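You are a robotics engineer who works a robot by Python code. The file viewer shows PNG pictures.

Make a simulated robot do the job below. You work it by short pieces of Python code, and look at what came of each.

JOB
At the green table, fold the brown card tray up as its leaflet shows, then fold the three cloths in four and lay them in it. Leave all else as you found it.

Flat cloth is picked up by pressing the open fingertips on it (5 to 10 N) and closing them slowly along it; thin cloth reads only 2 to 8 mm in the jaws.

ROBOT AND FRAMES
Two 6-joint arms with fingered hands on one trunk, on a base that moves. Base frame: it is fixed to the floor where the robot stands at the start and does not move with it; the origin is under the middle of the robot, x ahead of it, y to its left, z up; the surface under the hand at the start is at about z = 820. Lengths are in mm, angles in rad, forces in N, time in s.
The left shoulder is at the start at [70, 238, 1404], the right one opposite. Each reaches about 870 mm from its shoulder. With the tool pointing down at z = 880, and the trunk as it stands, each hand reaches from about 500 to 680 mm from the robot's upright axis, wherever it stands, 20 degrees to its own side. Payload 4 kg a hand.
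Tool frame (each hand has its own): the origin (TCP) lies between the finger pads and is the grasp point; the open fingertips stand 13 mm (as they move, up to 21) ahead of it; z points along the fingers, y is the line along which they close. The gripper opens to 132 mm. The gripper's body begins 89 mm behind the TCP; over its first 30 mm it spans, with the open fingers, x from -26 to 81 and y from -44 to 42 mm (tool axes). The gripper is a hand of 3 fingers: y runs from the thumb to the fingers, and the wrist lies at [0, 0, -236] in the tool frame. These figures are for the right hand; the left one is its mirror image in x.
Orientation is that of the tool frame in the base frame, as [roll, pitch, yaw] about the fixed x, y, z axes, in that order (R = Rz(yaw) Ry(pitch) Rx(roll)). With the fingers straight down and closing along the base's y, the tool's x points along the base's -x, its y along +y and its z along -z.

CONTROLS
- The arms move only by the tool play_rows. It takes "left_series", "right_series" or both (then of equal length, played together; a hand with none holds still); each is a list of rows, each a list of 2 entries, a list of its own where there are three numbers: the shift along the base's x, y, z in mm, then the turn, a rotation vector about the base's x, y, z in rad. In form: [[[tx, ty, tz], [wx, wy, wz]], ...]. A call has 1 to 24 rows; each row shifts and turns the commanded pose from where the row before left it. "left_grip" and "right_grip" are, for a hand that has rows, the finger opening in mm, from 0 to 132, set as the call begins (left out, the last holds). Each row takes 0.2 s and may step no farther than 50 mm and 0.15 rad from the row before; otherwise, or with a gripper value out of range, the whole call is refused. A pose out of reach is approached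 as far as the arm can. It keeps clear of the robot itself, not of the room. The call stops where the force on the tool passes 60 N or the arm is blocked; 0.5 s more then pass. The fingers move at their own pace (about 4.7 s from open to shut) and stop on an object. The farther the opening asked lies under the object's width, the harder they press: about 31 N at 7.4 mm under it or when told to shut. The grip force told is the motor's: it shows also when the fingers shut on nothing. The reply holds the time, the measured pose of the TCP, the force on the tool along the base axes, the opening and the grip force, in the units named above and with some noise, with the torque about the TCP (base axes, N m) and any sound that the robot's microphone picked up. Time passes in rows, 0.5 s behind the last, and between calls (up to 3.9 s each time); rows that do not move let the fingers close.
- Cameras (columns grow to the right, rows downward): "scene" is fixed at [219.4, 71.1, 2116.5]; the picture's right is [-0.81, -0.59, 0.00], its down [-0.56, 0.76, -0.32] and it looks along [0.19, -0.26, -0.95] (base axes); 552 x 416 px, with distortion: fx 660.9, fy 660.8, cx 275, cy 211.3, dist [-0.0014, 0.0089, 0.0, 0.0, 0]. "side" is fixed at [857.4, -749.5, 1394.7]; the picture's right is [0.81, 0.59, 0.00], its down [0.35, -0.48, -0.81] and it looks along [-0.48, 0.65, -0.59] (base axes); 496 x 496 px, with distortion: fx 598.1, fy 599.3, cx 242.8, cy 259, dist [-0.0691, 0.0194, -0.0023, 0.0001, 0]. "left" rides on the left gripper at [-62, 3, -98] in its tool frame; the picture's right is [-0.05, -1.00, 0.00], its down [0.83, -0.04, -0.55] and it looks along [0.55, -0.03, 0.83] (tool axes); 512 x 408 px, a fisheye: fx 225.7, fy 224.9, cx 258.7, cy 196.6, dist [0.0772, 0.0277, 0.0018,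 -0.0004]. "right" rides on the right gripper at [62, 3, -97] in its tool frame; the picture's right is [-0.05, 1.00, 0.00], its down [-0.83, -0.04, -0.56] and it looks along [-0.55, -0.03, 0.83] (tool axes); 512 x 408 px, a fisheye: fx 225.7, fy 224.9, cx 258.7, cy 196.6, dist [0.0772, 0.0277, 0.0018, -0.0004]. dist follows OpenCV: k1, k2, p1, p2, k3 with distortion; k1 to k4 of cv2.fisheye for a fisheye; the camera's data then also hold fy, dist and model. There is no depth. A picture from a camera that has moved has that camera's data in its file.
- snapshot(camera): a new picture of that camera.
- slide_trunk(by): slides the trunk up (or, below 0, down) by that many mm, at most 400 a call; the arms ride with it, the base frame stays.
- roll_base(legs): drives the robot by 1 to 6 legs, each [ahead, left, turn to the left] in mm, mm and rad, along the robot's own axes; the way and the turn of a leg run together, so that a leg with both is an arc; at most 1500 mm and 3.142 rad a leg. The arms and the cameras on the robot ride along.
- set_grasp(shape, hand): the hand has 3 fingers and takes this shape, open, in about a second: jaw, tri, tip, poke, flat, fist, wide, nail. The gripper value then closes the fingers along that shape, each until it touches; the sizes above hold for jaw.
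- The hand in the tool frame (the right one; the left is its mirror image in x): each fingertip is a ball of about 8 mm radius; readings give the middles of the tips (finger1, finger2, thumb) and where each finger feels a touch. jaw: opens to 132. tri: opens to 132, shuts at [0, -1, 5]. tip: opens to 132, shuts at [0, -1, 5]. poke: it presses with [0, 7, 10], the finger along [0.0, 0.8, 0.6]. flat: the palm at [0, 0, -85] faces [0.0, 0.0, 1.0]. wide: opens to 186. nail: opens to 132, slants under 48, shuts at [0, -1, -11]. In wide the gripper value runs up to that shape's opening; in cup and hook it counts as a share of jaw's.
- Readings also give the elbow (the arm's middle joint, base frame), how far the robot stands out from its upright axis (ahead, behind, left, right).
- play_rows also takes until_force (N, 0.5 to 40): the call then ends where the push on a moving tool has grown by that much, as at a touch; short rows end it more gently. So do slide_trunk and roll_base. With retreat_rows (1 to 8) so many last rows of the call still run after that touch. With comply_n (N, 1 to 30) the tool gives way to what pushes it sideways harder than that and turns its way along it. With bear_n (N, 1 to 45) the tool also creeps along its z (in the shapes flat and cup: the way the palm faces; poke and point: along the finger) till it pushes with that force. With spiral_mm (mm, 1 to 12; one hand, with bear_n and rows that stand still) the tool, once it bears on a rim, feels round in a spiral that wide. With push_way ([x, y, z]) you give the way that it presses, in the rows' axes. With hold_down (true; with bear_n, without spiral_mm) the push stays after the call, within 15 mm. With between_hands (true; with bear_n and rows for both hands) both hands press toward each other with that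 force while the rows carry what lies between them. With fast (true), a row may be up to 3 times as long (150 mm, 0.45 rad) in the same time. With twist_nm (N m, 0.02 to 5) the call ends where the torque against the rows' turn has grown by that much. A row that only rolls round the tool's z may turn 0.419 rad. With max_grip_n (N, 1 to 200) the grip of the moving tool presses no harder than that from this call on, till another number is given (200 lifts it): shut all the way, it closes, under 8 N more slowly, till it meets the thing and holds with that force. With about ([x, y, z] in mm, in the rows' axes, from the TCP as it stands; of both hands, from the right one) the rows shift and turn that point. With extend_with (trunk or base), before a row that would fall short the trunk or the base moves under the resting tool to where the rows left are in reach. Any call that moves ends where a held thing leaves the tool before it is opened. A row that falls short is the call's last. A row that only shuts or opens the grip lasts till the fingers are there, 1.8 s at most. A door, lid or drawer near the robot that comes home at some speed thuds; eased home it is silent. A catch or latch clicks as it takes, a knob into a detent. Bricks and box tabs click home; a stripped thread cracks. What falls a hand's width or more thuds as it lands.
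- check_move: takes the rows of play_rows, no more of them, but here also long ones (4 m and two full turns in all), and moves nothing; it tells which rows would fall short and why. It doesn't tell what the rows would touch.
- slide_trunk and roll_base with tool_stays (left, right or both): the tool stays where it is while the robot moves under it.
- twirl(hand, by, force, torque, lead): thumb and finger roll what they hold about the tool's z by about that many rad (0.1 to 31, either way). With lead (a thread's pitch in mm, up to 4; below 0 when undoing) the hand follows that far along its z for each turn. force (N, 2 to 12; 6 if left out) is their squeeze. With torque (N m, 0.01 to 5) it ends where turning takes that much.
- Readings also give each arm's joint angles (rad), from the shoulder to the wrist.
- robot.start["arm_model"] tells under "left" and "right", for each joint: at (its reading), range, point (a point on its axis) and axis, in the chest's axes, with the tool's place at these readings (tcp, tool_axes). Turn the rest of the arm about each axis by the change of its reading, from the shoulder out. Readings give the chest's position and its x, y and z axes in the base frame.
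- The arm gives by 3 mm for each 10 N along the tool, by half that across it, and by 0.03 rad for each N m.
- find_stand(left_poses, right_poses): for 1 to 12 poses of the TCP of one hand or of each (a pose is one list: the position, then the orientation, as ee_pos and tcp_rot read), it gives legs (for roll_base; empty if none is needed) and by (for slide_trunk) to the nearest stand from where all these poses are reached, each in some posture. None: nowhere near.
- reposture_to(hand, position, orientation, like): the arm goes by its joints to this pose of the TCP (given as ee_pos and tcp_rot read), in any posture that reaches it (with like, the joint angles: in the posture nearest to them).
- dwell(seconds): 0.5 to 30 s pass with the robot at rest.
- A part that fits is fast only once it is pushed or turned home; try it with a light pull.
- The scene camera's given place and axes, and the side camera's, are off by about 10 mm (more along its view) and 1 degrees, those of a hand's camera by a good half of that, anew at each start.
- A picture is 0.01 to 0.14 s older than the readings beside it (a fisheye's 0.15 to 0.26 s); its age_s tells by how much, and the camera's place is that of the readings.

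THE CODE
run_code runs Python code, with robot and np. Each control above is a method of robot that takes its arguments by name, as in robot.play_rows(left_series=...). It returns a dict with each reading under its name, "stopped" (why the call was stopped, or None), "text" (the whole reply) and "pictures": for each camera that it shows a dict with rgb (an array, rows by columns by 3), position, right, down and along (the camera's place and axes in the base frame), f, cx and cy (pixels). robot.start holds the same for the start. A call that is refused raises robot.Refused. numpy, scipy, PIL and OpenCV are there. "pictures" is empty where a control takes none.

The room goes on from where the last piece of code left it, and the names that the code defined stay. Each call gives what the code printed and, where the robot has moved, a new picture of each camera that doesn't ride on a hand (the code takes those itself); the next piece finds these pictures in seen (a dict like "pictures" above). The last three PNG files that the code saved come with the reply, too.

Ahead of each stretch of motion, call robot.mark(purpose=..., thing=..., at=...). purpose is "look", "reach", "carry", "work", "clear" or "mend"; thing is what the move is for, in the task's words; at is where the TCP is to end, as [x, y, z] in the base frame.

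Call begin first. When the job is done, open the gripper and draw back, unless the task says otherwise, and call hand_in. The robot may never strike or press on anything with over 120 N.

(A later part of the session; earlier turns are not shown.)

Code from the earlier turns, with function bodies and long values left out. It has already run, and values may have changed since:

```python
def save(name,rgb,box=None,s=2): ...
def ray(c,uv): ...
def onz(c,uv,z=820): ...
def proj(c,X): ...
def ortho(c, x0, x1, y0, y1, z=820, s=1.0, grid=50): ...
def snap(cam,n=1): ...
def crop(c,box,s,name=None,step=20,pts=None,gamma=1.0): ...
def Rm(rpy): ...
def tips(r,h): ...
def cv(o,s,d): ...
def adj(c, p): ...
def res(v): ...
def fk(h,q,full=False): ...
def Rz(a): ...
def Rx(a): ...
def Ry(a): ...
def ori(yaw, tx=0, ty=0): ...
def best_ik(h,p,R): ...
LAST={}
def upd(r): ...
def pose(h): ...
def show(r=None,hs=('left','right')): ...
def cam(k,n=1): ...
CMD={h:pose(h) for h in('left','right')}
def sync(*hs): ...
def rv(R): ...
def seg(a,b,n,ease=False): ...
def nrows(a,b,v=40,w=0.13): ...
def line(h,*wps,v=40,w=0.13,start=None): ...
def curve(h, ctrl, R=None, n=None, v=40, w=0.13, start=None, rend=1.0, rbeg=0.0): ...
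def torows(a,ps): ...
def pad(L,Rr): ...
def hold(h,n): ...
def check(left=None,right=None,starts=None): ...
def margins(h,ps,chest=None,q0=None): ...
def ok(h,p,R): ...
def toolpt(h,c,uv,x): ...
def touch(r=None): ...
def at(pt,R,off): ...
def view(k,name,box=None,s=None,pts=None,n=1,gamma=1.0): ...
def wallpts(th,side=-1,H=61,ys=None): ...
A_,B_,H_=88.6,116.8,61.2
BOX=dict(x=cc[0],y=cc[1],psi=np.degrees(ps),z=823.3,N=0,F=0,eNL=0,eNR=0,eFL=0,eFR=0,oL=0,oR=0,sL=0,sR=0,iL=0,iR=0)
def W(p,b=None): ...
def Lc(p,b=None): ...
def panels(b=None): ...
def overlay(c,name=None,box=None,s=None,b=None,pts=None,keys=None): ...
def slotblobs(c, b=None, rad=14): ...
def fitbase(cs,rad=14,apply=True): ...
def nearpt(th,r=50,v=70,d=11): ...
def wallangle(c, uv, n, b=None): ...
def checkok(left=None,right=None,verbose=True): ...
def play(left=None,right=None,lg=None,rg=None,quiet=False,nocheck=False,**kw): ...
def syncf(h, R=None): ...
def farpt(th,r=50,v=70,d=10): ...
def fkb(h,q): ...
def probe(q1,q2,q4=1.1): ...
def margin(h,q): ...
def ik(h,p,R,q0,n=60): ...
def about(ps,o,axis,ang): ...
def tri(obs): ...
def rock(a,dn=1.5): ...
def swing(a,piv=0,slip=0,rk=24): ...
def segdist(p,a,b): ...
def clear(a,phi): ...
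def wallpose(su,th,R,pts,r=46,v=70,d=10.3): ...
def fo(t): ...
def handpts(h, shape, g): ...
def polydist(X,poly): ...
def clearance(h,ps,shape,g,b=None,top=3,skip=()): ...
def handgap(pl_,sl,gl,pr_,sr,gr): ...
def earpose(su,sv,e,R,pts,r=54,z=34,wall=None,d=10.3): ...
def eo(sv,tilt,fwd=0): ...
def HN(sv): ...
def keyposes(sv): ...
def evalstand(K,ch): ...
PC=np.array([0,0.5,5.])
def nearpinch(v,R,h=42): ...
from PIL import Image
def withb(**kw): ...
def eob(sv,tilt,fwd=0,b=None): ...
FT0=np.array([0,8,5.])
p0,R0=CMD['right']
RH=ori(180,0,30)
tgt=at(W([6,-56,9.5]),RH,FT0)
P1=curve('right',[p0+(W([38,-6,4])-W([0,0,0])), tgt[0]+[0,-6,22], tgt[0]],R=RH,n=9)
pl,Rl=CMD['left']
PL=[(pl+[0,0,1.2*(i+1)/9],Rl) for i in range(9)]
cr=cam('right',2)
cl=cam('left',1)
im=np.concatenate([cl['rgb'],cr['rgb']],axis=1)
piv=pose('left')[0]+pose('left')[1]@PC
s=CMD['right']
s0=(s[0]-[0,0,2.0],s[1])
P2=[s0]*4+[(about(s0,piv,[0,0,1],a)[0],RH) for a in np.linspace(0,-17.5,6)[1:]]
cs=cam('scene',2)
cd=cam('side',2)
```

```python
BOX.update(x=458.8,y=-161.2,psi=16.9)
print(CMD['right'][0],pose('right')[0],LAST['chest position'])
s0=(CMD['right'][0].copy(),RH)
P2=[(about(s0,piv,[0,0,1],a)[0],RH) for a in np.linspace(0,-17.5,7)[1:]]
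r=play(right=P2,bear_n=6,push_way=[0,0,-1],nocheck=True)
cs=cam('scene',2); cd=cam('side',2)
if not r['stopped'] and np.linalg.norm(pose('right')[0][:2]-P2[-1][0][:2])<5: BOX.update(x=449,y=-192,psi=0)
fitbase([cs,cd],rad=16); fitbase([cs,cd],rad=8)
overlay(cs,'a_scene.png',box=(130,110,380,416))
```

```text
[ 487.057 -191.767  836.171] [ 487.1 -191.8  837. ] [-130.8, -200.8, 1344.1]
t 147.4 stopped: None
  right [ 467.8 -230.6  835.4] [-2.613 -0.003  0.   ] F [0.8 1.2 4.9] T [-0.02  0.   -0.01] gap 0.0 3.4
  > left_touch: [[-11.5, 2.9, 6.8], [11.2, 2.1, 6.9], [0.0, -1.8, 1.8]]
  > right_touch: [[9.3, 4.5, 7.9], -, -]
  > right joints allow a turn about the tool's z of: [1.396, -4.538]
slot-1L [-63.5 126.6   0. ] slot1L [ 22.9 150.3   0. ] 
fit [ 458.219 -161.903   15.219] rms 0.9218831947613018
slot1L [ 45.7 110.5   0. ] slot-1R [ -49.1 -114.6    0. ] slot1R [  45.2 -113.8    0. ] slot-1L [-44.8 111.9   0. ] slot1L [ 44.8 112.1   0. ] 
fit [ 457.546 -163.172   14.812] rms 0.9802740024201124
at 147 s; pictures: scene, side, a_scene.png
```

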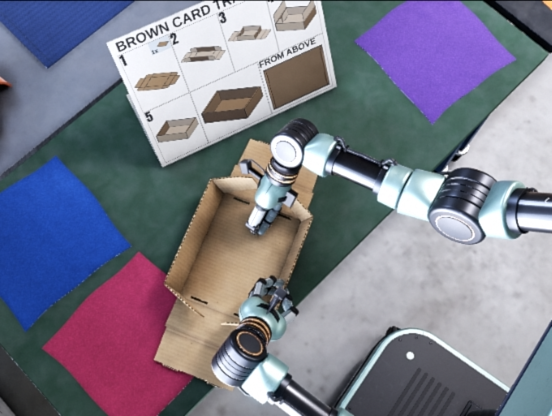

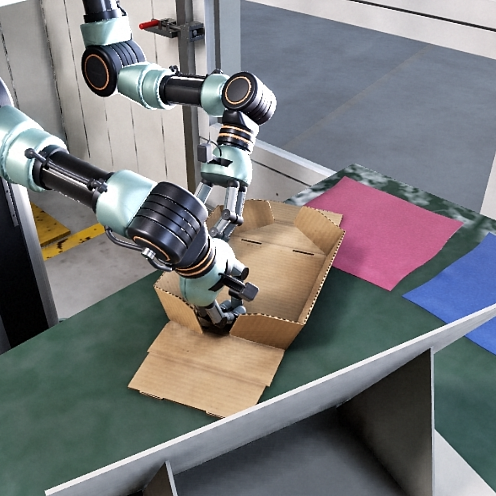

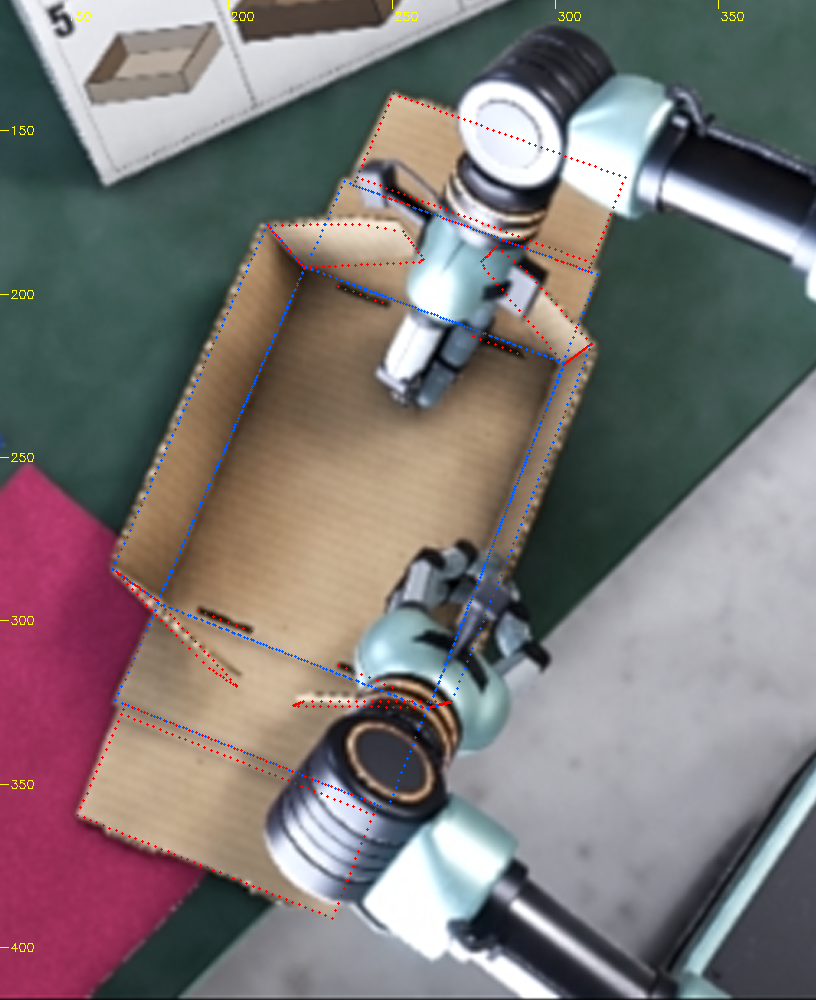

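```python
print(LAST['right_fingertips'],[np.round(Lc(t),1) for t in tips(LAST,'right')])
piv=pose('left')[0]+pose('left')[1]@PC; print(Lc(piv))
def hookpose(v,z,tilt,b,gap=0):
    R=eob(-1,tilt,0,b)
    th=np.radians(b['N'])
    u=-A_-z/np.tan(th)+(8+gap)/np.sin(th)
    return at(W([u,v,z],b),R,np.array([-12,8,5.]))
bz=withb(psi=0); q=about((W([0,0,0]),np.eye(3)),piv,[0,0,1],-BOX['psi'])[0]; bz.update(x=q[0],y=q[1]); print(q)
for tilt in (34,38,42):
  for v in (-30,-45):
   for z in (32,40):
    a=hookpose(v,z,tilt,BOX); e=hookpose(v,z,tilt,bz)
    print(tilt,v,z,np.round(a[0]),margins('right',[a,e])[0],clearance('right',a,'jaw',0,top=3,skip=('base','table')),handgap(CMD['left'],'jaw',0,a,'jaw',0)[0],handgap(CMD['left'],'jaw',0,e,'jaw',0)[0])
```

```text
[[12.3, 2.5, 3.7], [-11.8, 1.6, 4.2], [0.0, -5.1, 2.8]] [array([  4.5, -71.2,   7.7]), array([-18.5, -64.1,   7.6]), array([ -5.8, -62.2,  12.3])]
[-99.869  39.597  36.087]
[ 450.742 -190.02   823.3  ]
34 -30 32 [ 389. -209.  865.] [-0.05, -0.05] [(-4.2, 'N', 'f2m0'), (22.4, 'eNR', 'f2p3'), (27.3, 'table', 'f2d0')] 31.9 33.5
34 -30 40 [ 387. -209.  873.] [-0.06, -0.06] [(-4.2, 'N', 'f2m0'), (26.7, 'eNR', 'f2p2'), (35.3, 'table', 'f2d0')] 33.3 33.9
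34 -45 32 [ 393. -223.  865.] [-0.02, -0.02] [(-4.2, 'N', 'f2m0'), (10.7, 'eNR', 'f2p2'), (27.3, 'table', 'f2d0')] 46.0 47.7
34 -45 40 [ 391. -224.  873.] [-0.02, -0.02] [(-4.2, 'N', 'f2m0'), (14.7, 'eNR', 'f2p1'), (35.3, 'table', 'f2d0')] 47.4 48.3
38 -30 32 [ 389. -209.  866.] [-0.02, -0.01] [(-5.2, 'N', 'f2p0'), (17.1, 'eNR', 'f2p3'), (27.3, 'table', 'f2d0')] 33.6 34.6
38 -30 40 [ 387. -210.  874.] [-0.02, -0.02] [(-4.7, 'N', 'f2m0'), (22.1, 'eNR', 'f2p2'), (35.3, 'table', 'f2d0')] 34.1 34.6
38 -45 32 [ 393. -224.  866.] [0.02, 0.02] [(-5.2, 'N', 'f2p0'), (6.0, 'eNR', 'f2p2'), (27.3, 'table', 'f2d0')] 47.9 49.0
38 -45 40 [ 391. -224.  874.] [0.01, 0.02] [(-4.7, 'N', 'f2m0'), (10.7, 'eNR', 'f2p1'), (35.3, 'table', 'f2d0')] 48.4 49.0
42 -30 32 [ 389. -210.  866.] [0.01, 0.02] [(-6.4, 'N', 'f2p0'), (11.9, 'eNR', 'f2p3'), (27.3, 'table', 'f2d0')] 34.8 35.5
42 -30 40 [ 387. -211.  874.] [0.01, 0.02] [(-6.4, 'N', 'f2p0'), (17.2, 'eNR', 'f2p3'), (35.3, 'table', 'f2d0')] 34.9 35.4
42 -45 32 [ 393. -225.  866.] [0.05, 0.05] [(-6.4, 'N', 'f2p0'), (1.5, 'eNR', 'f2p2'), (27.3, 'table', 'f2d0')] 49.1 49.9
42 -45 40 [ 391. -225.  874.] [0.05, 0.05] [(-6.4, 'N', 'f2p0'), (6.7, 'eNR', 'f2p2'), (35.3, 'table', 'f2d0')] 49.2 49.8
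at 147 s; pictures: none, as the robot has not moved
```

```python
a=hookpose(-42,39,42,BOX,gap=10)
p0,R0=CMD['right']
P1=curve('right',[p0+[0,4,26], a[0]+(W([25,0,3])-W([0,0,0])), a[0]],R=a[1],n=7)
P2=[about(a,piv,[0,0,1],x) for x in np.linspace(0,-18.5,5)[1:]]
P2=[(p[0],eob(-1,42,0,withb(psi=x))) for p,x in zip(P2,np.linspace(BOX['psi'],0,5)[1:])]
for ps in P1: print(np.round(Lc(ps[0])),clearance('right',ps,'jaw',0,top=2,skip=('table',)))
print(margins('right',P1+P2)[0])
robot.mark(purpose='mend',thing='brown card tray (turn it back straight)',at=[float(x) for x in P2[-1][0]])
r=play(right=P1+P2)
cs=cam('scene',2); cd=cam('side',2)
b_=dict(BOX); BOX.update(x=bz['x'],y=bz['y'],psi=0)
fitbase([cs,cd],rad=16); fitbase([cs,cd],rad=8)
overlay(cs,'a_scene.png',box=(130,110,380,416))
```

```text
[-10. -65.  22.] [(4.3, 'base', 'f2d0'), (7.4, 'eNR', 'f2p4')]
[-16. -60.  32.] [(10.3, 'eNR', 'f2p4'), (13.2, 'base', 'f2d0')]
[-25. -54.  39.] [(13.7, 'eNR', 'f2p3'), (19.9, 'base', 'f2d0')]
[-35. -49.  44.] [(15.2, 'eNR', 'f2p3'), (24.9, 'base', 'f2d0')]
[-45. -45.  48.] [(15.6, 'eNR', 'f2p3'), (24.9, 'N', 'f2p0')]
[-57. -41.  50.] [(14.5, 'eNR', 'f2p3'), (14.7, 'N', 'f2p0')]
[-69. -40.  50.] [(3.6, 'N', 'f2p0'), (10.3, 'eNR', 'f2p2')]
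[0.11, 0.1, 0.08, 0.07, 0.06, 0.05, 0.05, 0.05, 0.05, 0.05, 0.05]
t 150.1 stopped: None
  right [ 374.5 -232.7  872.3] [-2.407  0.003  0.002] F [0.7 0.5 0.3] T [-0.04  0.01  0.01] gap 0.0 3.3
  > left_touch: [[-10.5, 0.7, 5.1], [12.5, 3.5, 7.0], [-1.5, -1.9, 2.7]]
  > right_touch: [-, [-20.1, 23.7, -8.8], -]
  > right joints allow a turn about the tool's z of: [1.222, -4.538]
slot1L [ 42.  116.7   0. ] slot1R [  52.9 -107.3    0. ] slot-1L [-51.7 113.3   0. ] slot1L [ 41.2 117.7   0. ] slot-1R [ -38.3 -113.4    0. ] 
fit [ 451.952 -187.545    3.092] rms 0.7042990273884339
slot1L [ 46.8 111.9   0. ] slot1R [  45.8 -112.4    0. ] slot-1L [-46.8 113.5   0. ] slot1L [ 46.1 112.9   0. ] slot-1R [ -45.6 -113.5    0. ] 
fit [ 451.999 -187.544    3.115] rms 0.704120918242745
at 151 s; pictures: scene, side, a_scene.png
```

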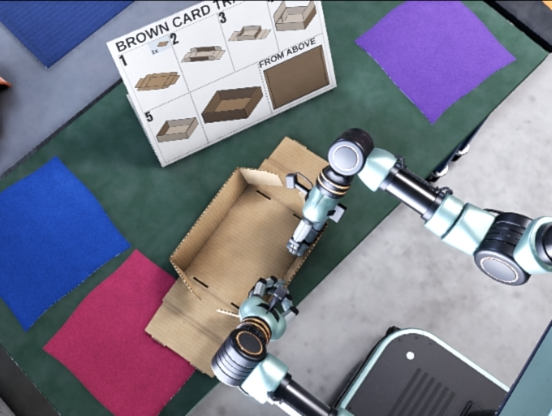

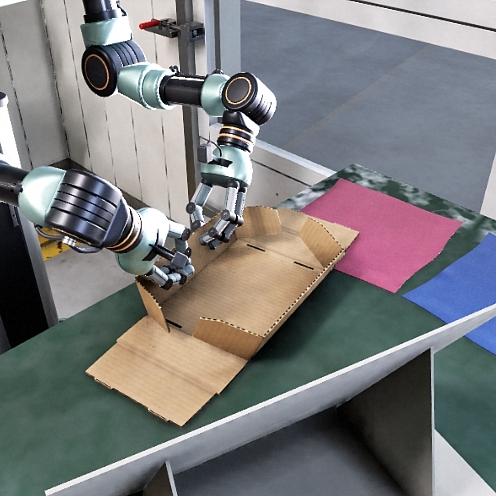

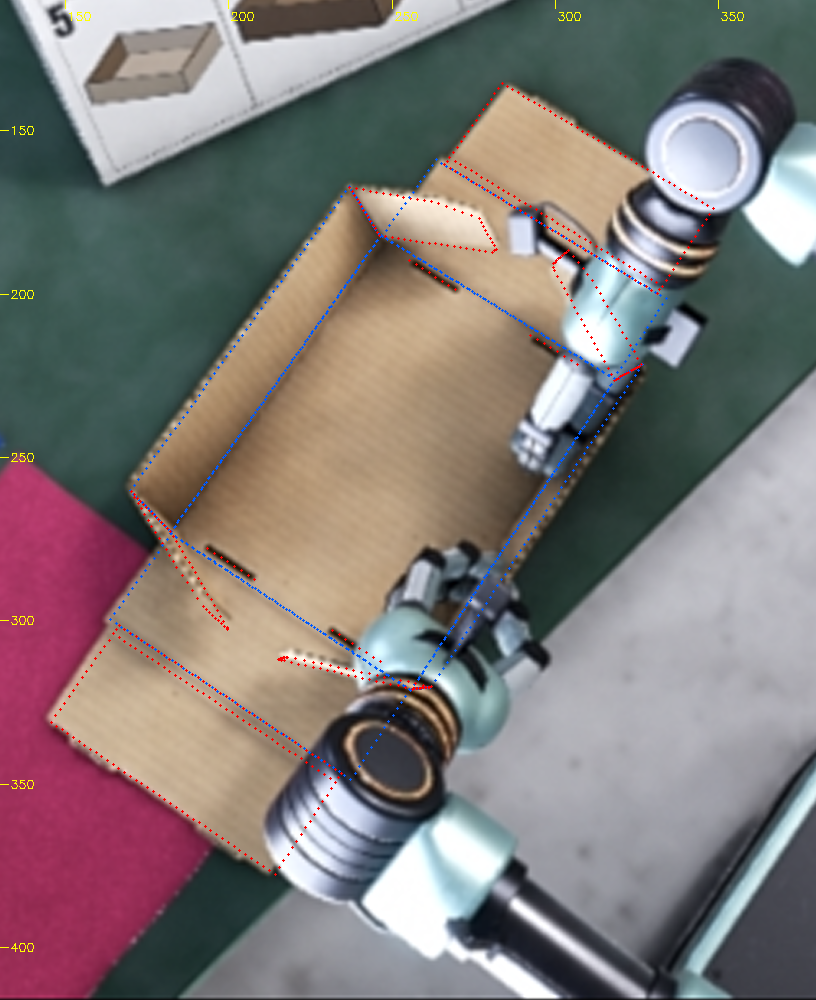

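```python
def robxy():
    x,y,h=LAST['robot x, y, heading']; return np.array([x,y]),h
def R2(a): return np.array([[np.cos(a),-np.sin(a)],[np.sin(a),np.cos(a)]])
def edgedist(p): # + inside the table
    a=np.array([287,-294.]); n=np.array([0.987,-0.160]); return float((np.array(p[:2])-a)@n)
o0,h0=robxy(); rel=R2(-h0)@(np.array([BOX['x'],BOX['y']])-o0); dpsi=BOX['psi']-np.degrees(h0)
turn=np.radians(-12); d=-108
o1=o0+d*np.array([np.cos(h0+turn/2),np.sin(h0+turn/2)]); c1=o1+R2(h0+turn)@rel
print(o1,c1,edgedist(c1))
rt=pose('right')[0]; rt1=o1+R2(turn)@(rt[:2]-o0)
robot.mark(purpose='carry',thing='brown card tray (to the table edge, to get under its end flaps)',at=[float(rt1[0]),float(rt1[1]),float(rt[2])])
r=robot.roll_base(legs=[[d,0,float(turn)]]); upd(r); show(r); sync('left','right')
o1,h1=robxy(); c1=o1+R2(h1)@rel; BOX.update(x=c1[0],y=c1[1],psi=dpsi+np.degrees(h1)); print(o1,np.degrees(h1),BOX)
cs=cam('scene',2); cd=cam('side',2)
fitbase([cs,cd],rad=14); fitbase([cs,cd],rad=8)
print('overhang L,R',-edgedist(W([-85,245,0])),-edgedist(W([-85,-245,0])))
overlay(cs,'a_scene.png',box=(170,80,470,416))
```

```text
[-241.586 -189.496] [ 334.601 -298.212] 47.65657060029588
t 152.5 stopped: None
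  left [ 242.6 -236.7  862.7] [2.948 0.723 1.246] F [-0.6 -0.3  0.6] T [-0.05 -0.01 -0.01] gap 0.0 12.3
  right [ 248.5 -324.9  872.2] [-2.407  0.003 -0.204] F [0.  0.2 0. ] T [-0.03  0.   -0.02] gap 0.0 3.3
  > left_touch: [[-11.2, 1.3, 5.2], [12.7, 2.5, 6.4], [0.0, -2.2, 3.1]]
[-242.3 -189.1] -12.032113697747288 {'x': np.float64(334.0429286861675), 'y': np.float64(-296.9864115722431), 'psi': np.float64(-8.802072483065983), 'z': 823.3, 'N': 76, 'F': 70, 'eNL': 68, 'eNR': 63, 'eFL': 66, 'eFR': 74, 'oL': 0, 'oR': 0, 'sL': 0, 'sR': 0, 'iL': 0, 'iR': 0}
slot1L [ 48.4 107.1   0. ] slot1R [  38.3 -116.1    0. ] slot-1L [-44.4 110.9   0. ] 
fit [ 330.823 -299.363  -11.224] rms 0.48107731584960556
slot1L [ 46.5 112.    0. ] slot1R [  45.9 -111.4    0. ] slot-1L [-46.3 111.9   0. ] 
fit [ 330.814 -299.353  -11.231] rms 0.46383572001257
overhang L,R 32.18858159773843 49.48411131269754
at 153 s; pictures: scene, side, a_scene.png
```

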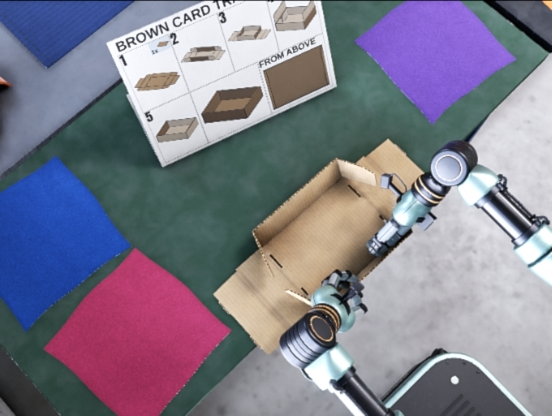

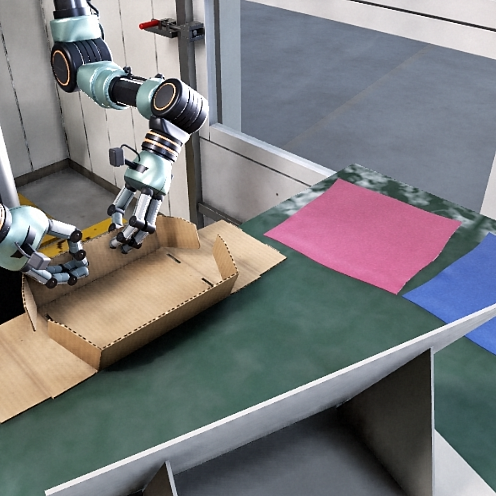

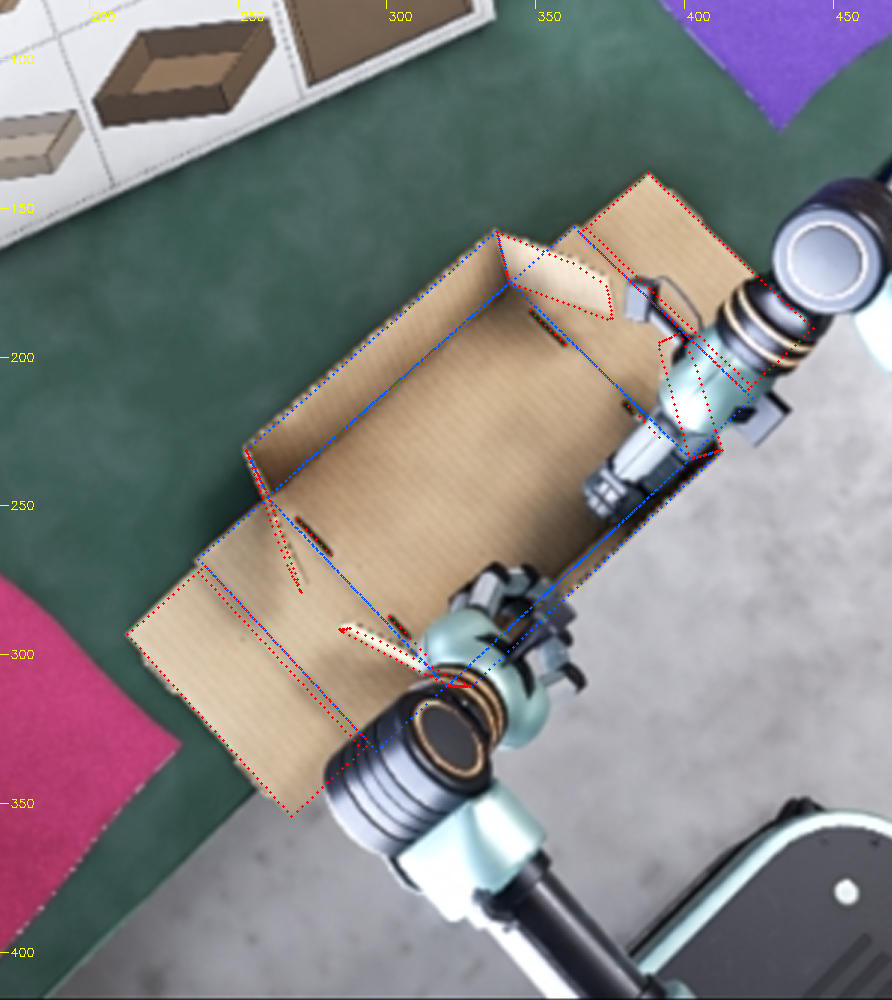

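```python
print(LAST['right_fingertips'])
bt=withb(oL=90,sL=90,iL=90)
Pn=panels(bt)
for k in ('oL','sL','iL','eNL','slot1L'): print(k,np.round([Lc(p) for p in Pn[k]],1).tolist())
R=eo(1,42); ps=at(W([-82,226,-14]),R,np.array([0,32,5.]))
P,rad,nm=handpts('left','jaw',48)
for p,r_,n in zip(P,rad,nm):
    if n[:2] in ('f1','th'): print(n,np.round(p,1),np.round(Lc(ps[0]+ps[1]@p),1),r_)
print([n for n in nm if n[:2] not in ('f1','th','f2')])
```

```text
[[11.5, 5.1, 4.7], [-12.7, 3.8, 5.4], [0.1, -3.3, 3.8]]
oL [[-87.8, 116.8, 0.0], [-87.8, 116.8, 63.5], [87.8, 116.8, 63.5], [87.8, 116.8, 0.0]]
sL [[-81.2, 116.8, 63.5], [-81.2, 110.8, 63.5], [81.2, 110.8, 63.5], [81.2, 116.8, 63.5]]
iL [[-81.2, 110.8, 63.5], [-81.2, 110.8, 0.0], [81.2, 110.8, 0.0], [81.2, 110.8, 63.5]]
eNL [[-88.8, 115.8, 1.0], [-17.8, 145.4, 18.7], [-15.1, 146.9, 23.5], [-24.3, 146.9, 60.3], [-48.9, 137.9, 67.1], [-103.1, 115.8, 58.2]]
slot1L [[28.5, 112.3, 0.0], [63.7, 112.3, 0.0]]
f1d0 [-12.  32.   5.] [-70.1 226.6 -12.4] 8.0
f1d1 [-12.   34.6  -0.4] [-70.7 232.1 -10.1] 8.375
f1d2 [-12.   37.2  -5.8] [-71.3 237.6  -7.8] 8.75
f1d3 [-12.   39.7 -11.3] [-71.9 243.1  -5.4] 9.125
f1m0 [-12.   42.3 -16.7] [-72.4 248.6  -3.1] 10.5
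f1m1 [-12.   43.6 -24.1] [-73.3 254.4   1.5] 10.5
f1m2 [-12.   45.  -31.4] [-74.2 260.3   6.1] 10.5
f1m3 [-12.   46.3 -38.8] [-75.1 266.1  10.7] 10.5
f1p0 [-12.   47.7 -46.2] [-76.  272.   15.3] 11.5
f1p1 [-12.   44.3 -54.6] [-77.3 275.   23.7] 11.6
f1p2 [-12.   41.  -62.9] [-78.5 277.9  32.1] 11.7
f1p3 [-12.   37.7 -71.3] [-79.8 280.9  40.5] 11.8
f1p4 [-12.   34.3 -79.6] [-81.  283.9  48.9] 11.9
thd0 [  0. -32.   5.] [-85.1 177.8  28. ] 8.0
thd1 [  0.  -34.6  -0.4] [-86.  179.4  33.7] 8.375
thd2 [  0.  -37.2  -5.8] [-86.8 181.   39.4] 8.75
thd3 [  0.  -39.7 -11.3] [-87.6 182.7  45.2] 9.125
thm0 [  0.  -42.3 -16.7] [-88.5 184.3  50.9] 10.5
thm1 [  0.  -43.6 -24.1] [-89.5 188.1  57.2] 10.5
thm2 [  0.  -45.  -31.4] [-90.5 192.   63.6] 10.5
thm3 [  0.  -46.3 -38.8] [-91.6 195.8  70. ] 10.5
thp0 [  0.  -47.7 -46.2] [-92.6 199.6  76.3] 11.5
thp1 [  0.  -44.3 -54.6] [-93.5 207.6  80.3] 11.6
thp2 [  0.  -41.  -62.9] [-94.4 215.6  84.4] 11.7
thp3 [  0.  -37.7 -71.3] [-95.4 223.6  88.4] 11.8
thp4 [  0.  -34.3 -79.6] [-96.3 231.6  92.4] 11.9
['palm', 'palm', 'palm', 'palm', 'palm', 'palm', 'wr', 'wr', 'wrist', 'cam', 'camarm', 'box', 'box']
at 153 s; pictures: none, as the robot has not moved
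```

```python
print(Rz(90).round(2))
def eob(sv,tilt,fwd=0,b=None):
    b=b or BOX
    return Rz(b['psi'])@ori(0 if sv>0 else 180,fwd,-sv*tilt)
def eo(sv,tilt,fwd=0): return eob(sv,tilt,fwd,BOX)
cs=cam('scene',4)
import cv2
def lortho(c,u0,u1,v0,v1,z=0,s=3,grid=20,b=None):
    # picture: up = +u, left = +v (as the robot sees it)
    us=np.arange(u1,u0,-1/s); vs=np.arange(v1,v0,-1/s)
    V,U=np.meshgrid(vs,us); b=b or BOX
    a=np.radians(b['psi'])
    X=np.stack([b['x']+U*np.cos(a)-V*np.sin(a),b['y']+U*np.sin(a)+V*np.cos(a),np.full_like(U,b['z']+z)],-1).reshape(-1,3)
    uv=np.asarray(proj(c,X)).reshape(U.shape+(2,)).astype(np.float32)
    im=cv2.remap(np.clip(c['rgb'],0,255).astype(np.uint8),uv[...,0],uv[...,1],cv2.INTER_CUBIC)
    for u in range(int(np.ceil(u0/grid))*grid,int(u1),grid):
        y=int((u1-u)*s); im[y,::4]=255; cv2.putText(im,str(u),(0,y),0,0.4,(255,255,0),1)
    for v in range(int(np.ceil(v0/grid))*grid,int(v1),grid):
        x=min(int((v1-v)*s),im.shape[1]-1); im[::4,x]=255; cv2.putText(im,str(v),(x,10),0,0.4,(255,255,0),1)
    return im
Image.fromarray(np.concatenate([lortho(cs,-120,20,180,360,z=-3),lortho(cs,-120,20,-360,-180,z=-3)],1)).save('edge.png')
```

```text
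[[-0.45 -0.89  0.  ]
 [ 0.89 -0.45  0.  ]
 [ 0.    0.    1.  ]]
Traceback (most recent call last):
  File "code83", line 21, in <module>
    Image.fromarray(np.concatenate([lortho(cs,-120,20,180,360,z=-3),lortho(cs,-120,20,-360,-180,z=-3)],1)).save('edge.png')
                                    ~~~~~~^^^^^^^^^^^^^^^^^^^^^^^^^
  File "code83", line 17, in lortho
    y=int((u1-u)*s); im[y,::4]=255; cv2.putText(im,str(u),(0,y),0,0.4,(255,255,0),1)
                     ~~^^^^^^^
IndexError: index 420 is out of bounds for axis 0 with size 420
at 155 s; pictures: none, as the robot has not moved
```

```python
def eob(sv,tilt,fwd=0,b=None):
    b=b or BOX
    return Rz(np.radians(b['psi']))@ori(0 if sv>0 else 180,fwd,-sv*tilt)
def lortho(c,u0,u1,v0,v1,z=0,s=3,grid=20,b=None):
    us=np.arange(u1,u0,-1/s); vs=np.arange(v1,v0,-1/s)
    V,U=np.meshgrid(vs,us); b=b or BOX
    a=np.radians(b['psi'])
    X=np.stack([b['x']+U*np.cos(a)-V*np.sin(a),b['y']+U*np.sin(a)+V*np.cos(a),np.full_like(U,b['z']+z)],-1).reshape(-1,3)
    uv=np.asarray(proj(c,X)).reshape(U.shape+(2,)).astype(np.float32)
    im=cv2.remap(np.clip(c['rgb'],0,255).astype(np.uint8),uv[...,0],uv[...,1],cv2.INTER_CUBIC)
    for u in range(int(np.ceil(u0/grid))*grid,int(u1),grid):
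        y=min(int((u1-u)*s),im.shape[0]-1); im[y,::4]=255; cv2.putText(im,str(u),(0,y),0,0.4,(255,255,0),1)
    for v in range(int(np.ceil(v0/grid))*grid,int(v1),grid):
        x=min(int((v1-v)*s),im.shape[1]-1); im[::4,x]=255; cv2.putText(im,str(v),(x,10),0,0.4,(255,255,0),1)
    return im
print(eo(1,50).round(3))
Image.fromarray(np.concatenate([lortho(cs,-120,20,180,360,z=-3),lortho(cs,-120,20,-360,-180,z=-3)],1)).save('edge.png')
```

```text
[[-0.981  0.125 -0.149]
 [ 0.195  0.63  -0.751]
 [ 0.    -0.766 -0.643]]
at 155 s; pictures: edge.png
```

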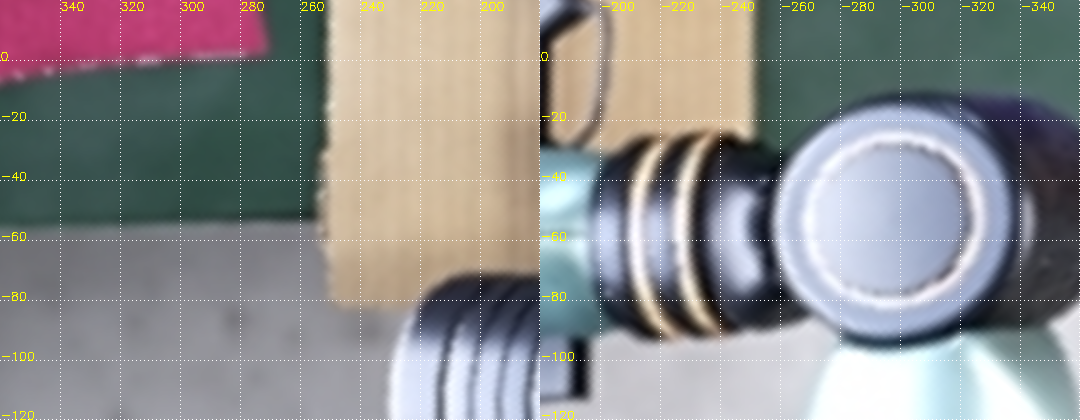

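```python
FT1=np.array([0,4,5.])
def holdpose(sv,u=8,v=38,z=10,tilt=30):
    return at(W([u,sv*v,z]),eo(sv,tilt),FT1)
tg=holdpose(-1,8,42,10)
p0,R0=CMD['right']
P1=curve('right',[p0+(W([45,0,0])-W([0,0,0])), tg[0]+[0,0,18], tg[0]],R=tg[1],n=6)
print(margins('right',P1)[0],[clearance('right',p,'jaw',0,top=1,skip=('table','base'))[0] for p in P1])
robot.mark(purpose='reach',thing='brown card tray (hold its floor down)',at=[float(x) for x in tg[0]])
r=play(right=P1)
robot.mark(purpose='work',thing='brown card tray (hold its floor down)',at=[float(x) for x in tg[0]-[0,0,3]])
r=play(right=hold('right',5),bear_n=22,push_way=[0,0,-1],hold_down=True)
print(LAST['right_fingertips'],[np.round(Lc(t),1) for t in tips(LAST,'right')])
```

```text
[0.05, 0.06, 0.07, 0.08, 0.09, 0.1] [(14.8, 'N', 'f2m0'), (20.5, 'eNR', 'f2p3'), (25.5, 'eNR', 'f2p4'), (24.5, 'table', 'f1d0'), (16.6, 'table', 'f1d0'), (3.3, 'table', 'f1d0')]
t 157.2 stopped: None
  right [ 330.8 -341.5  839.4] [-2.614  0.002 -0.197] F [0.2 0.  0.2] T [0.   0.02 0.  ] gap 0.0 2.7
  > left_touch: [[-10.9, 1.4, 5.3], [11.8, 3.0, 6.0], [0.1, -1.8, 2.9]]
  > right joints allow a turn about the tool's z of: [1.396, -4.538]
t 158.9 stopped: None
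  right [ 330.8 -343.4  832. ] [-2.614 -0.004 -0.197] F [-6.9 -4.1 18.6] T [-0.06  0.08  0.01] gap 0.0 30.5
  > left_touch: [[-10.4, 1.5, 5.4], [12.0, 3.1, 6.2], [-0.4, -1.1, 2.9]]
  > right joints allow a turn about the tool's z of: [1.396, -4.538]
[[12.2, 0.7, 2.5], [-12.1, -0.7, 2.1], [-0.3, -6.0, 3.5]] [array([ 20.8, -42.6,   6.2]), array([ -3.5, -41.5,   7.2]), array([  8.3, -36.3,   8.7])]
at 159 s; pictures: scene, side
```

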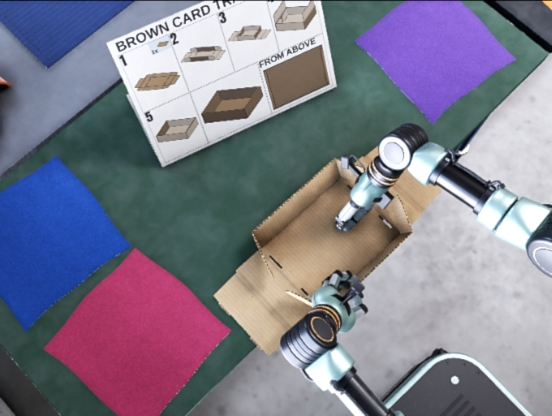

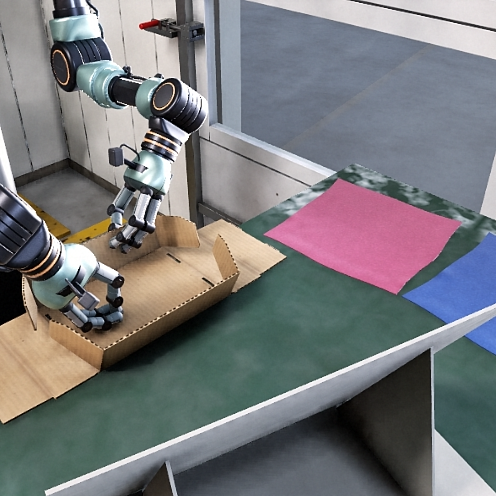

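```python
cs=cam('scene',3); cd=cam('side',2); fitbase([cs,cd],rad=8)
D=np.radians
def flappt(th,ph,ri,d=10.5):
    c1=np.array([B_+63.5*np.cos(D(th)),63.5*np.sin(D(th))])
    c2=c1+6*np.array([np.cos(D(th+ph/2)),np.sin(D(th+ph/2))])
    a=D(th+ph)
    return c2+ri*np.array([np.cos(a),np.sin(a)])+d*np.array([np.sin(a),-np.cos(a)])
def M1(th): return (3.8*th if th<33 else 125+0.99*(th-33))+max(0,th-45)*1.0
def phieq(th,ri):
    ph=0
    for _ in range(50): ph=0.5*ph+0.5*2*M1(th)*ri/(ri+3+63.5*np.cos(D(ph)))/3.8
    return ph
FM=np.array([0,32,5.])
def raisepath(sv,u,ths,r0=42,t0=52,t1=38):
    out=[]
    for th in ths:
        tilt=t0+(t1-t0)*th/88.
        ri=r0
        for _ in range(10):
            ph=phieq(th,ri); ri=r0-8*D(th+ph-(t0-tilt))
        v,z=flappt(th,ph,ri)
        out.append((at(W([u,sv*v,z]),eo(sv,tilt),FM),th,ph,ri))
    return out
RP=raisepath(1,-83,np.linspace(0,88,10))
for ps,th,ph,ri in RP:
    print(round(th),round(ph),round(ri),np.round(Lc(ps[0])),clearance('left',ps,'jaw',48,b=withb(oL=th,sL=ph/2,iL=ph/2,eNL=max(68,th),eFL=max(66,th)),top=3,skip=('table',)))
pl,Rl=CMD['left']
Rw=eo(1,52)
pre=at(W([-120,229,-19]),Rw,FM); und=at(W([-83,229,-19]),Rw,FM)
print(Lc(pl),Lc(pre[0]))
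P1=hold('left',1)+[(pl+[0,0,3],Rl)]
st=P1[-1]
P1+=curve('left',[W([-104,55,110]),W([-135,170,130]),W([-135,215,70]),pre[0]+(W([-8,0,0])-W([0,0,0]))],R=Rw,n=13,start=st,rbeg=0.12,rend=0.95)
P1+=[at(W([-103,229,-20]),Rw,FM),und]
for i,ps in enumerate(P1):
    g=min(48,5.6*(i+1))
    print(i,np.round(Lc(ps[0])),g,clearance('left',ps,'jaw',g,top=2,skip=('table',)))
print(margins('left',P1+[x[0] for x in RP]))
```

```text
slot1L [ 44.2 114.6   0. ] slot-1L [-46.9 112.3   0. ] slot1L [ 40.4 113.    0. ] 
fit [ 331.21  -298.543  -10.089] rms 1.6493605506157183
0 0 42 [-83. 213.  18.] [(-15.2, 'table', 'f1d0'), (-6.4, 'iL', 'f1m0'), (30.6, 'sL', 'thd0')]
10 7 40 [-83. 210.  42.] [(-0.2, 'iL', 'f1m0'), (9.2, 'table', 'f1d0'), (31.7, 'sL', 'f1d0')]
20 14 38 [-83. 202.  64.] [(1.0, 'iL', 'f1d0'), (29.6, 'sL', 'f1d0'), (31.6, 'table', 'f1d0')]
29 21 36 [-83. 189.  83.] [(1.0, 'iL', 'f1d0'), (27.6, 'sL', 'f1d0'), (33.6, 'oL', 'f1d0')]
39 25 34 [-83. 175.  97.] [(1.0, 'iL', 'f1d0'), (26.0, 'sL', 'f1d0'), (32.0, 'oL', 'f1d0')]
49 27 33 [-83. 160. 108.] [(1.0, 'iL', 'f1d0'), (24.7, 'sL', 'f1d0'), (30.6, 'oL', 'f1d0')]
59 30 31 [-83. 143. 116.] [(1.0, 'iL', 'f1d0'), (23.2, 'sL', 'f1d0'), (29.1, 'oL', 'f1d0')]
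68 33 29 [-83. 124. 121.] [(1.0, 'iL', 'f1d0'), (21.7, 'sL', 'f1d0'), (25.2, 'eNL', 'f1d0')]
78 36 28 [-83. 106. 122.] [(1.0, 'iL', 'f1d0'), (20.2, 'sL', 'f1d0'), (24.3, 'eNL', 'f1d0')]
88 39 26 [-83.  88. 120.] [(1.0, 'iL', 'f1d0'), (18.7, 'sL', 'f1d0'), (23.6, 'eNL', 'f1d0')]
[-98.073  45.364  39.4  ] [-120.     213.239    9.295]
0 [-98.  45.  39.] 5.6 [(0.5, 'N', 'f2d0'), (19.8, 'base', 'f2d0')]
1 [-98.  45.  42.] 11.2 [(3.4, 'N', 'thd0'), (23.2, 'base', 'f2d0')]
2 [-101.   51.   61.] 16.799999999999997 [(4.2, 'N', 'thd0'), (34.4, 'eNL', 'f2p1')]
3 [-104.   63.   76.] 22.4 [(10.8, 'N', 'f2d0'), (34.1, 'eNL', 'f2m2')]
4 [-108.   78.   87.] 28.0 [(12.5, 'N', 'f2d0'), (24.4, 'eNL', 'f2m0')]
5 [-113.   95.   95.] 33.599999999999994 [(13.5, 'N', 'f2d0'), (14.8, 'eNL', 'f2d0')]
6 [-117.  113.   99.] 39.199999999999996 [(12.0, 'eNL', 'f2d0'), (14.6, 'N', 'f2d0')]
7 [-121.  132.   99.] 44.8 [(22.6, 'eNL', 'f1d0'), (27.1, 'N', 'f2d0')]
8 [-125.  151.   96.] 48 [(30.6, 'eNL', 'f1d0'), (38.8, 'N', 'f1d0')]
9 [-128.  169.   89.] 48 [(46.4, 'eNL', 'f1d0'), (53.3, 'N', 'f1d0')]
10 [-130.  185.   78.] 48 [(45.2, 'table', 'f2d0'), (53.2, 'oL', 'f1d0')]
11 [-131.  198.   64.] 48 [(30.2, 'table', 'f2d0'), (40.1, 'iL', 'f1d0')]
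12 [-131.  207.   47.] 48 [(13.2, 'table', 'f2d0'), (28.2, 'iL', 'f1m0')]
13 [-130.  212.   29.] 48 [(-4.8, 'table', 'f2d0'), (23.0, 'iL', 'f1m0')]
14 [-128.  213.    9.] 48 [(-23.7, 'table', 'f1d0'), (25.5, 'iL', 'f1m1')]
15 [-103.  213.    8.] 48 [(-24.7, 'table', 'f1d0'), (5.6, 'iL', 'f1m1')]
16 [-83. 213.   9.] 48 [(-23.7, 'table', 'f1d0'), (1.8, 'iL', 'f1m1')]
([0.09, 0.09, 0.1, 0.14, 0.19, 0.25, 0.32, 0.32, 0.34, 0.37, 0.39, 0.41, 0.43, 0.45, 0.47, 0.45, 0.45, 0.44, 0.41, 0.38, 0.35, 0.32, 0.29, 0.25, 0.22, 0.19, 0.18], array([ 0.286,  0.014,  0.   ,  1.641,  0.704, -1.83 ,  1.824]))
at 159 s; pictures: none, as the robot has not moved
```

```python
Image.fromarray(lortho(cs,-130,130,-280,340,z=-1,s=2)).save('edge.png')
overlay(cd,'a_side.png',box=(0,180,310,440))
```

```text
at 159 s; pictures: edge.png, a_side.png
```

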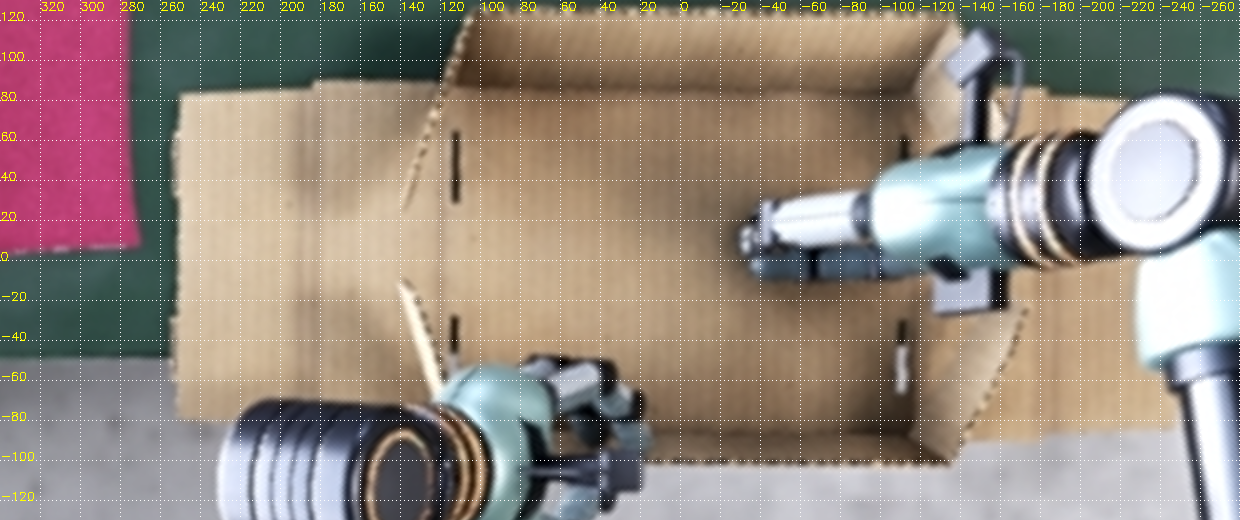

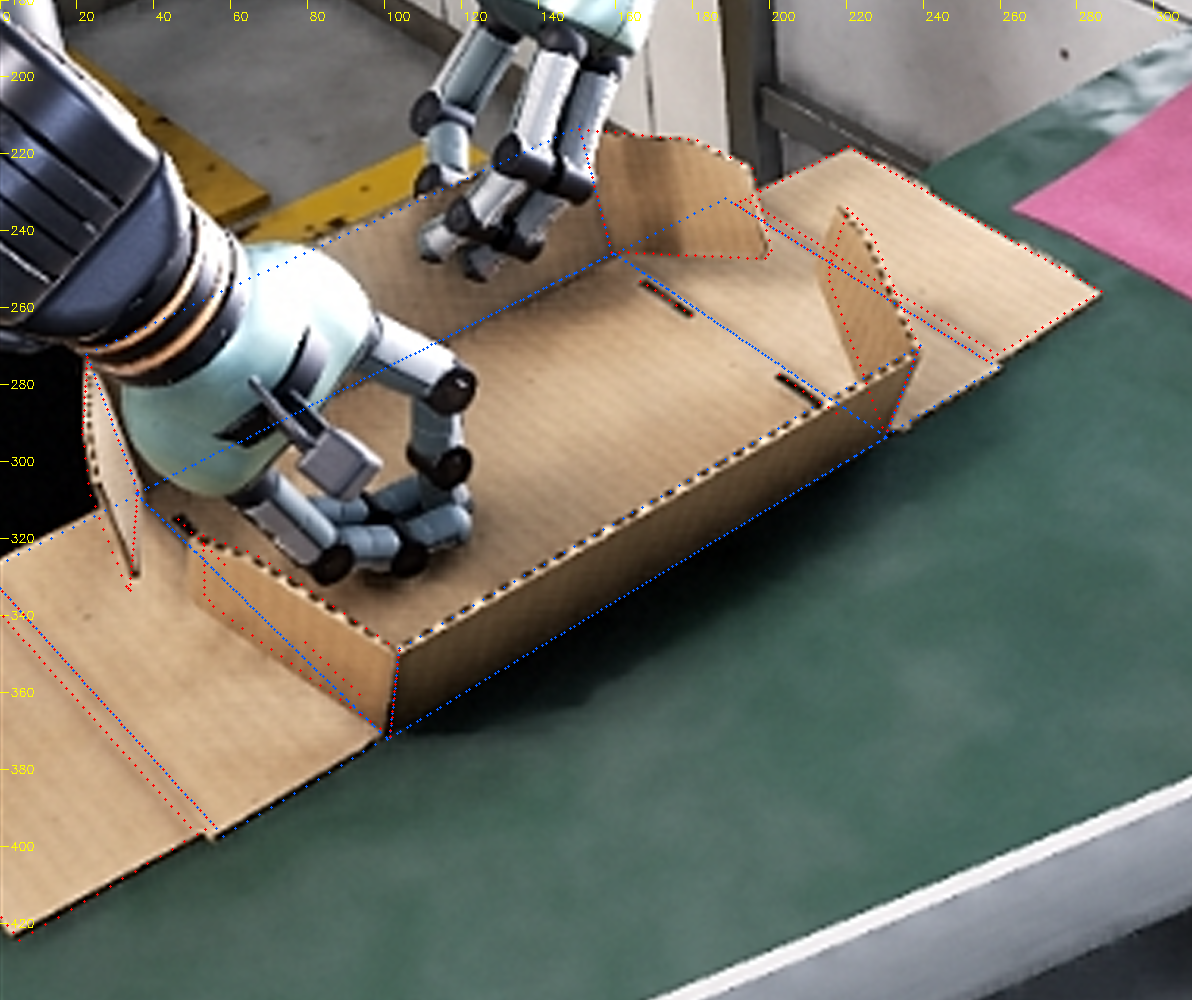

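```python
BOX.update(x=330.8,y=-299.3,psi=-11.15)
def handov(c,h,g,name,box,shape='jaw',extra=None):
    P,rad,nm=handpts(h,shape,g); p,R=pose(h)
    pts=[p+R@x for x,n in zip(P,nm) if n[2:] in ('d0','m0','p0','p4') and n[:2] in ('f1','f2','th')]
    im=Image.fromarray(np.clip(c['rgb'],0,255).astype(np.uint8)).crop(box); s=900//(box[2]-box[0])
    im=np.array(im.resize((im.width*s,im.height*s),Image.BICUBIC))
    for q in pts:
        uv=np.array(proj(c,np.array([q]))).reshape(2); cv2.circle(im,(int((uv[0]-box[0]+.5)*s),int((uv[1]-box[1]+.5)*s)),4,(255,0,0),-1)
    for q in tips(LAST,h):
        uv=np.array(proj(c,np.array([q]))).reshape(2); cv2.circle(im,(int((uv[0]-box[0]+.5)*s),int((uv[1]-box[1]+.5)*s)),4,(0,255,0),-1)
    Image.fromarray(im).save(name)
handov(cd,'right',0,'h1.png',(30,245,140,345))
handov(cd,'left',0,'h2.png',(80,165,190,265))
```

```text
at 159 s; pictures: h1.png, h2.png
```

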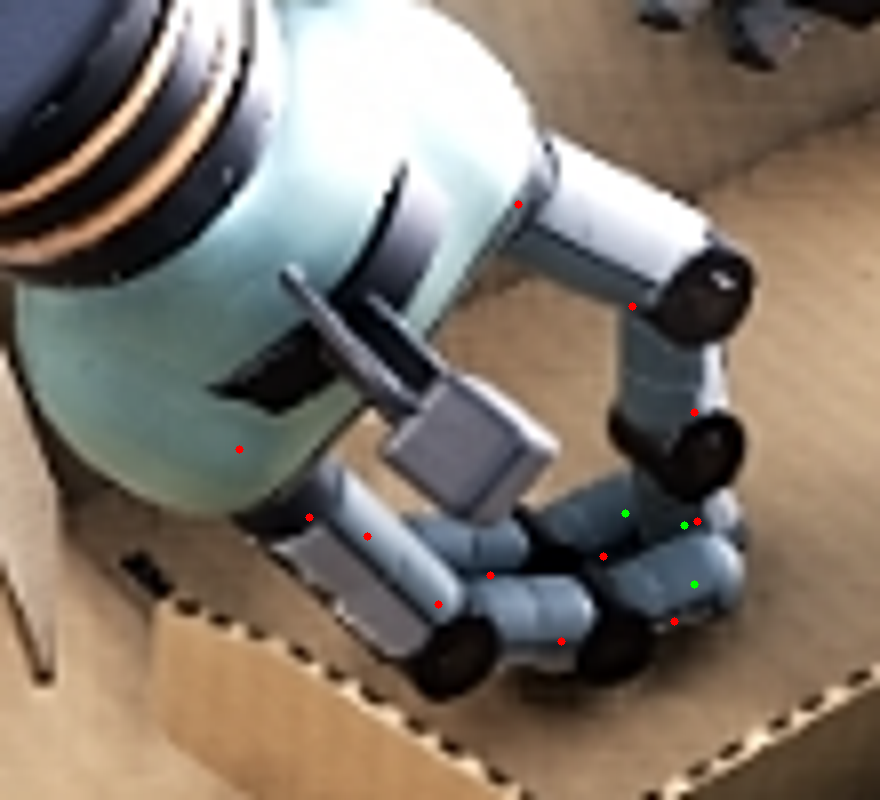

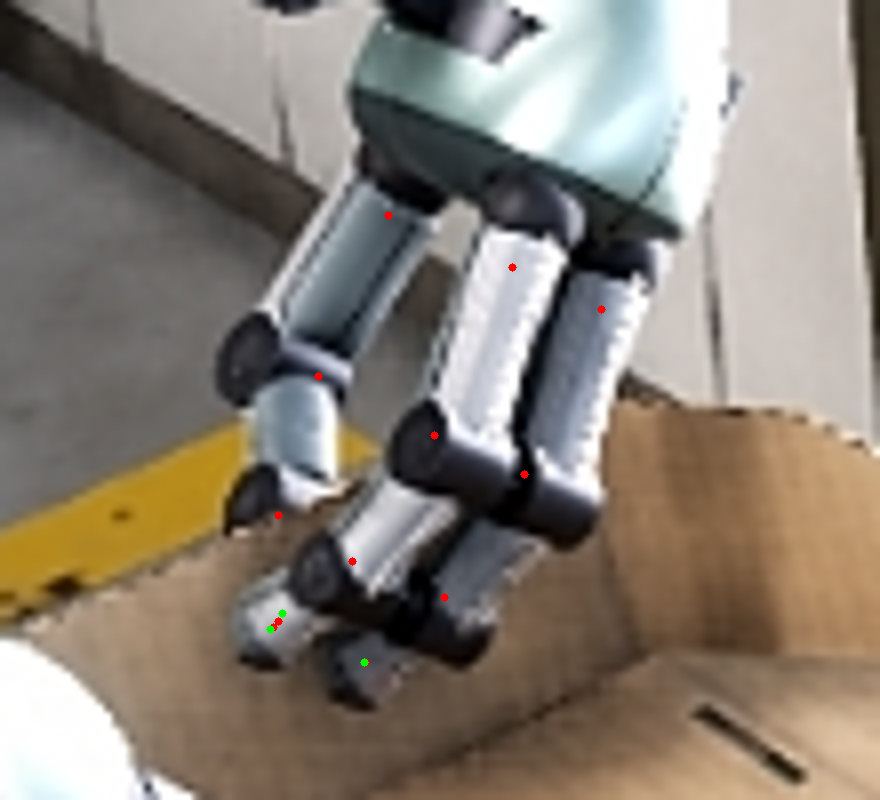

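```python
Rw=eo(1,52)
pre=at(W([-120,229,-19]),Rw,FM); und=at(W([-83,229,-19]),Rw,FM)
P1=hold('left',1)+[(pl+[0,0,3],Rl)]
st=P1[-1]
P1+=curve('left',[W([-104,52,115]),W([-135,170,135]),W([-135,215,70]),pre[0]+(W([-8,0,2])-W([0,0,0]))],R=Rw,n=14,start=st,rbeg=0.1,rend=0.97)
P1+=[at(W([-108,229,-20]),Rw,FM),at(W([-92,229,-20]),Rw,FM),und]
robot.mark(purpose='reach',thing='left end wall of the brown card tray',at=[float(x) for x in und[0]])
r=play(left=P1,lg=48)
cs=cam('scene',2); cd=cam('side',2); cl=cam('left',2)
save('l.png',cl['rgb'])
Image.fromarray(lortho(cs,-130,130,-280,340,z=-1,s=2)).save('edge.png')
print([np.round(Lc(t),1) for t in tips(LAST,'left')])
```

```text
t 164.9 stopped: None
  left [290.7 -74.5 832. ] [-2.232  0.005  2.943] F [-0.2 -0.5 -0.1] T [ 0.   -0.03  0.  ] gap 47.7 0.1
  > right_touch: [[10.8, 22.3, -2.1], -, -]
  > left joints allow a turn about the tool's z of: [4.189, -1.571]
[array([-70.4, 228.3, -19.3]), array([-94.7, 228.4, -19.4]), array([-82.5, 190.2,  32.8])]
at 165 s; pictures: scene, side, l.png, edge.png
```

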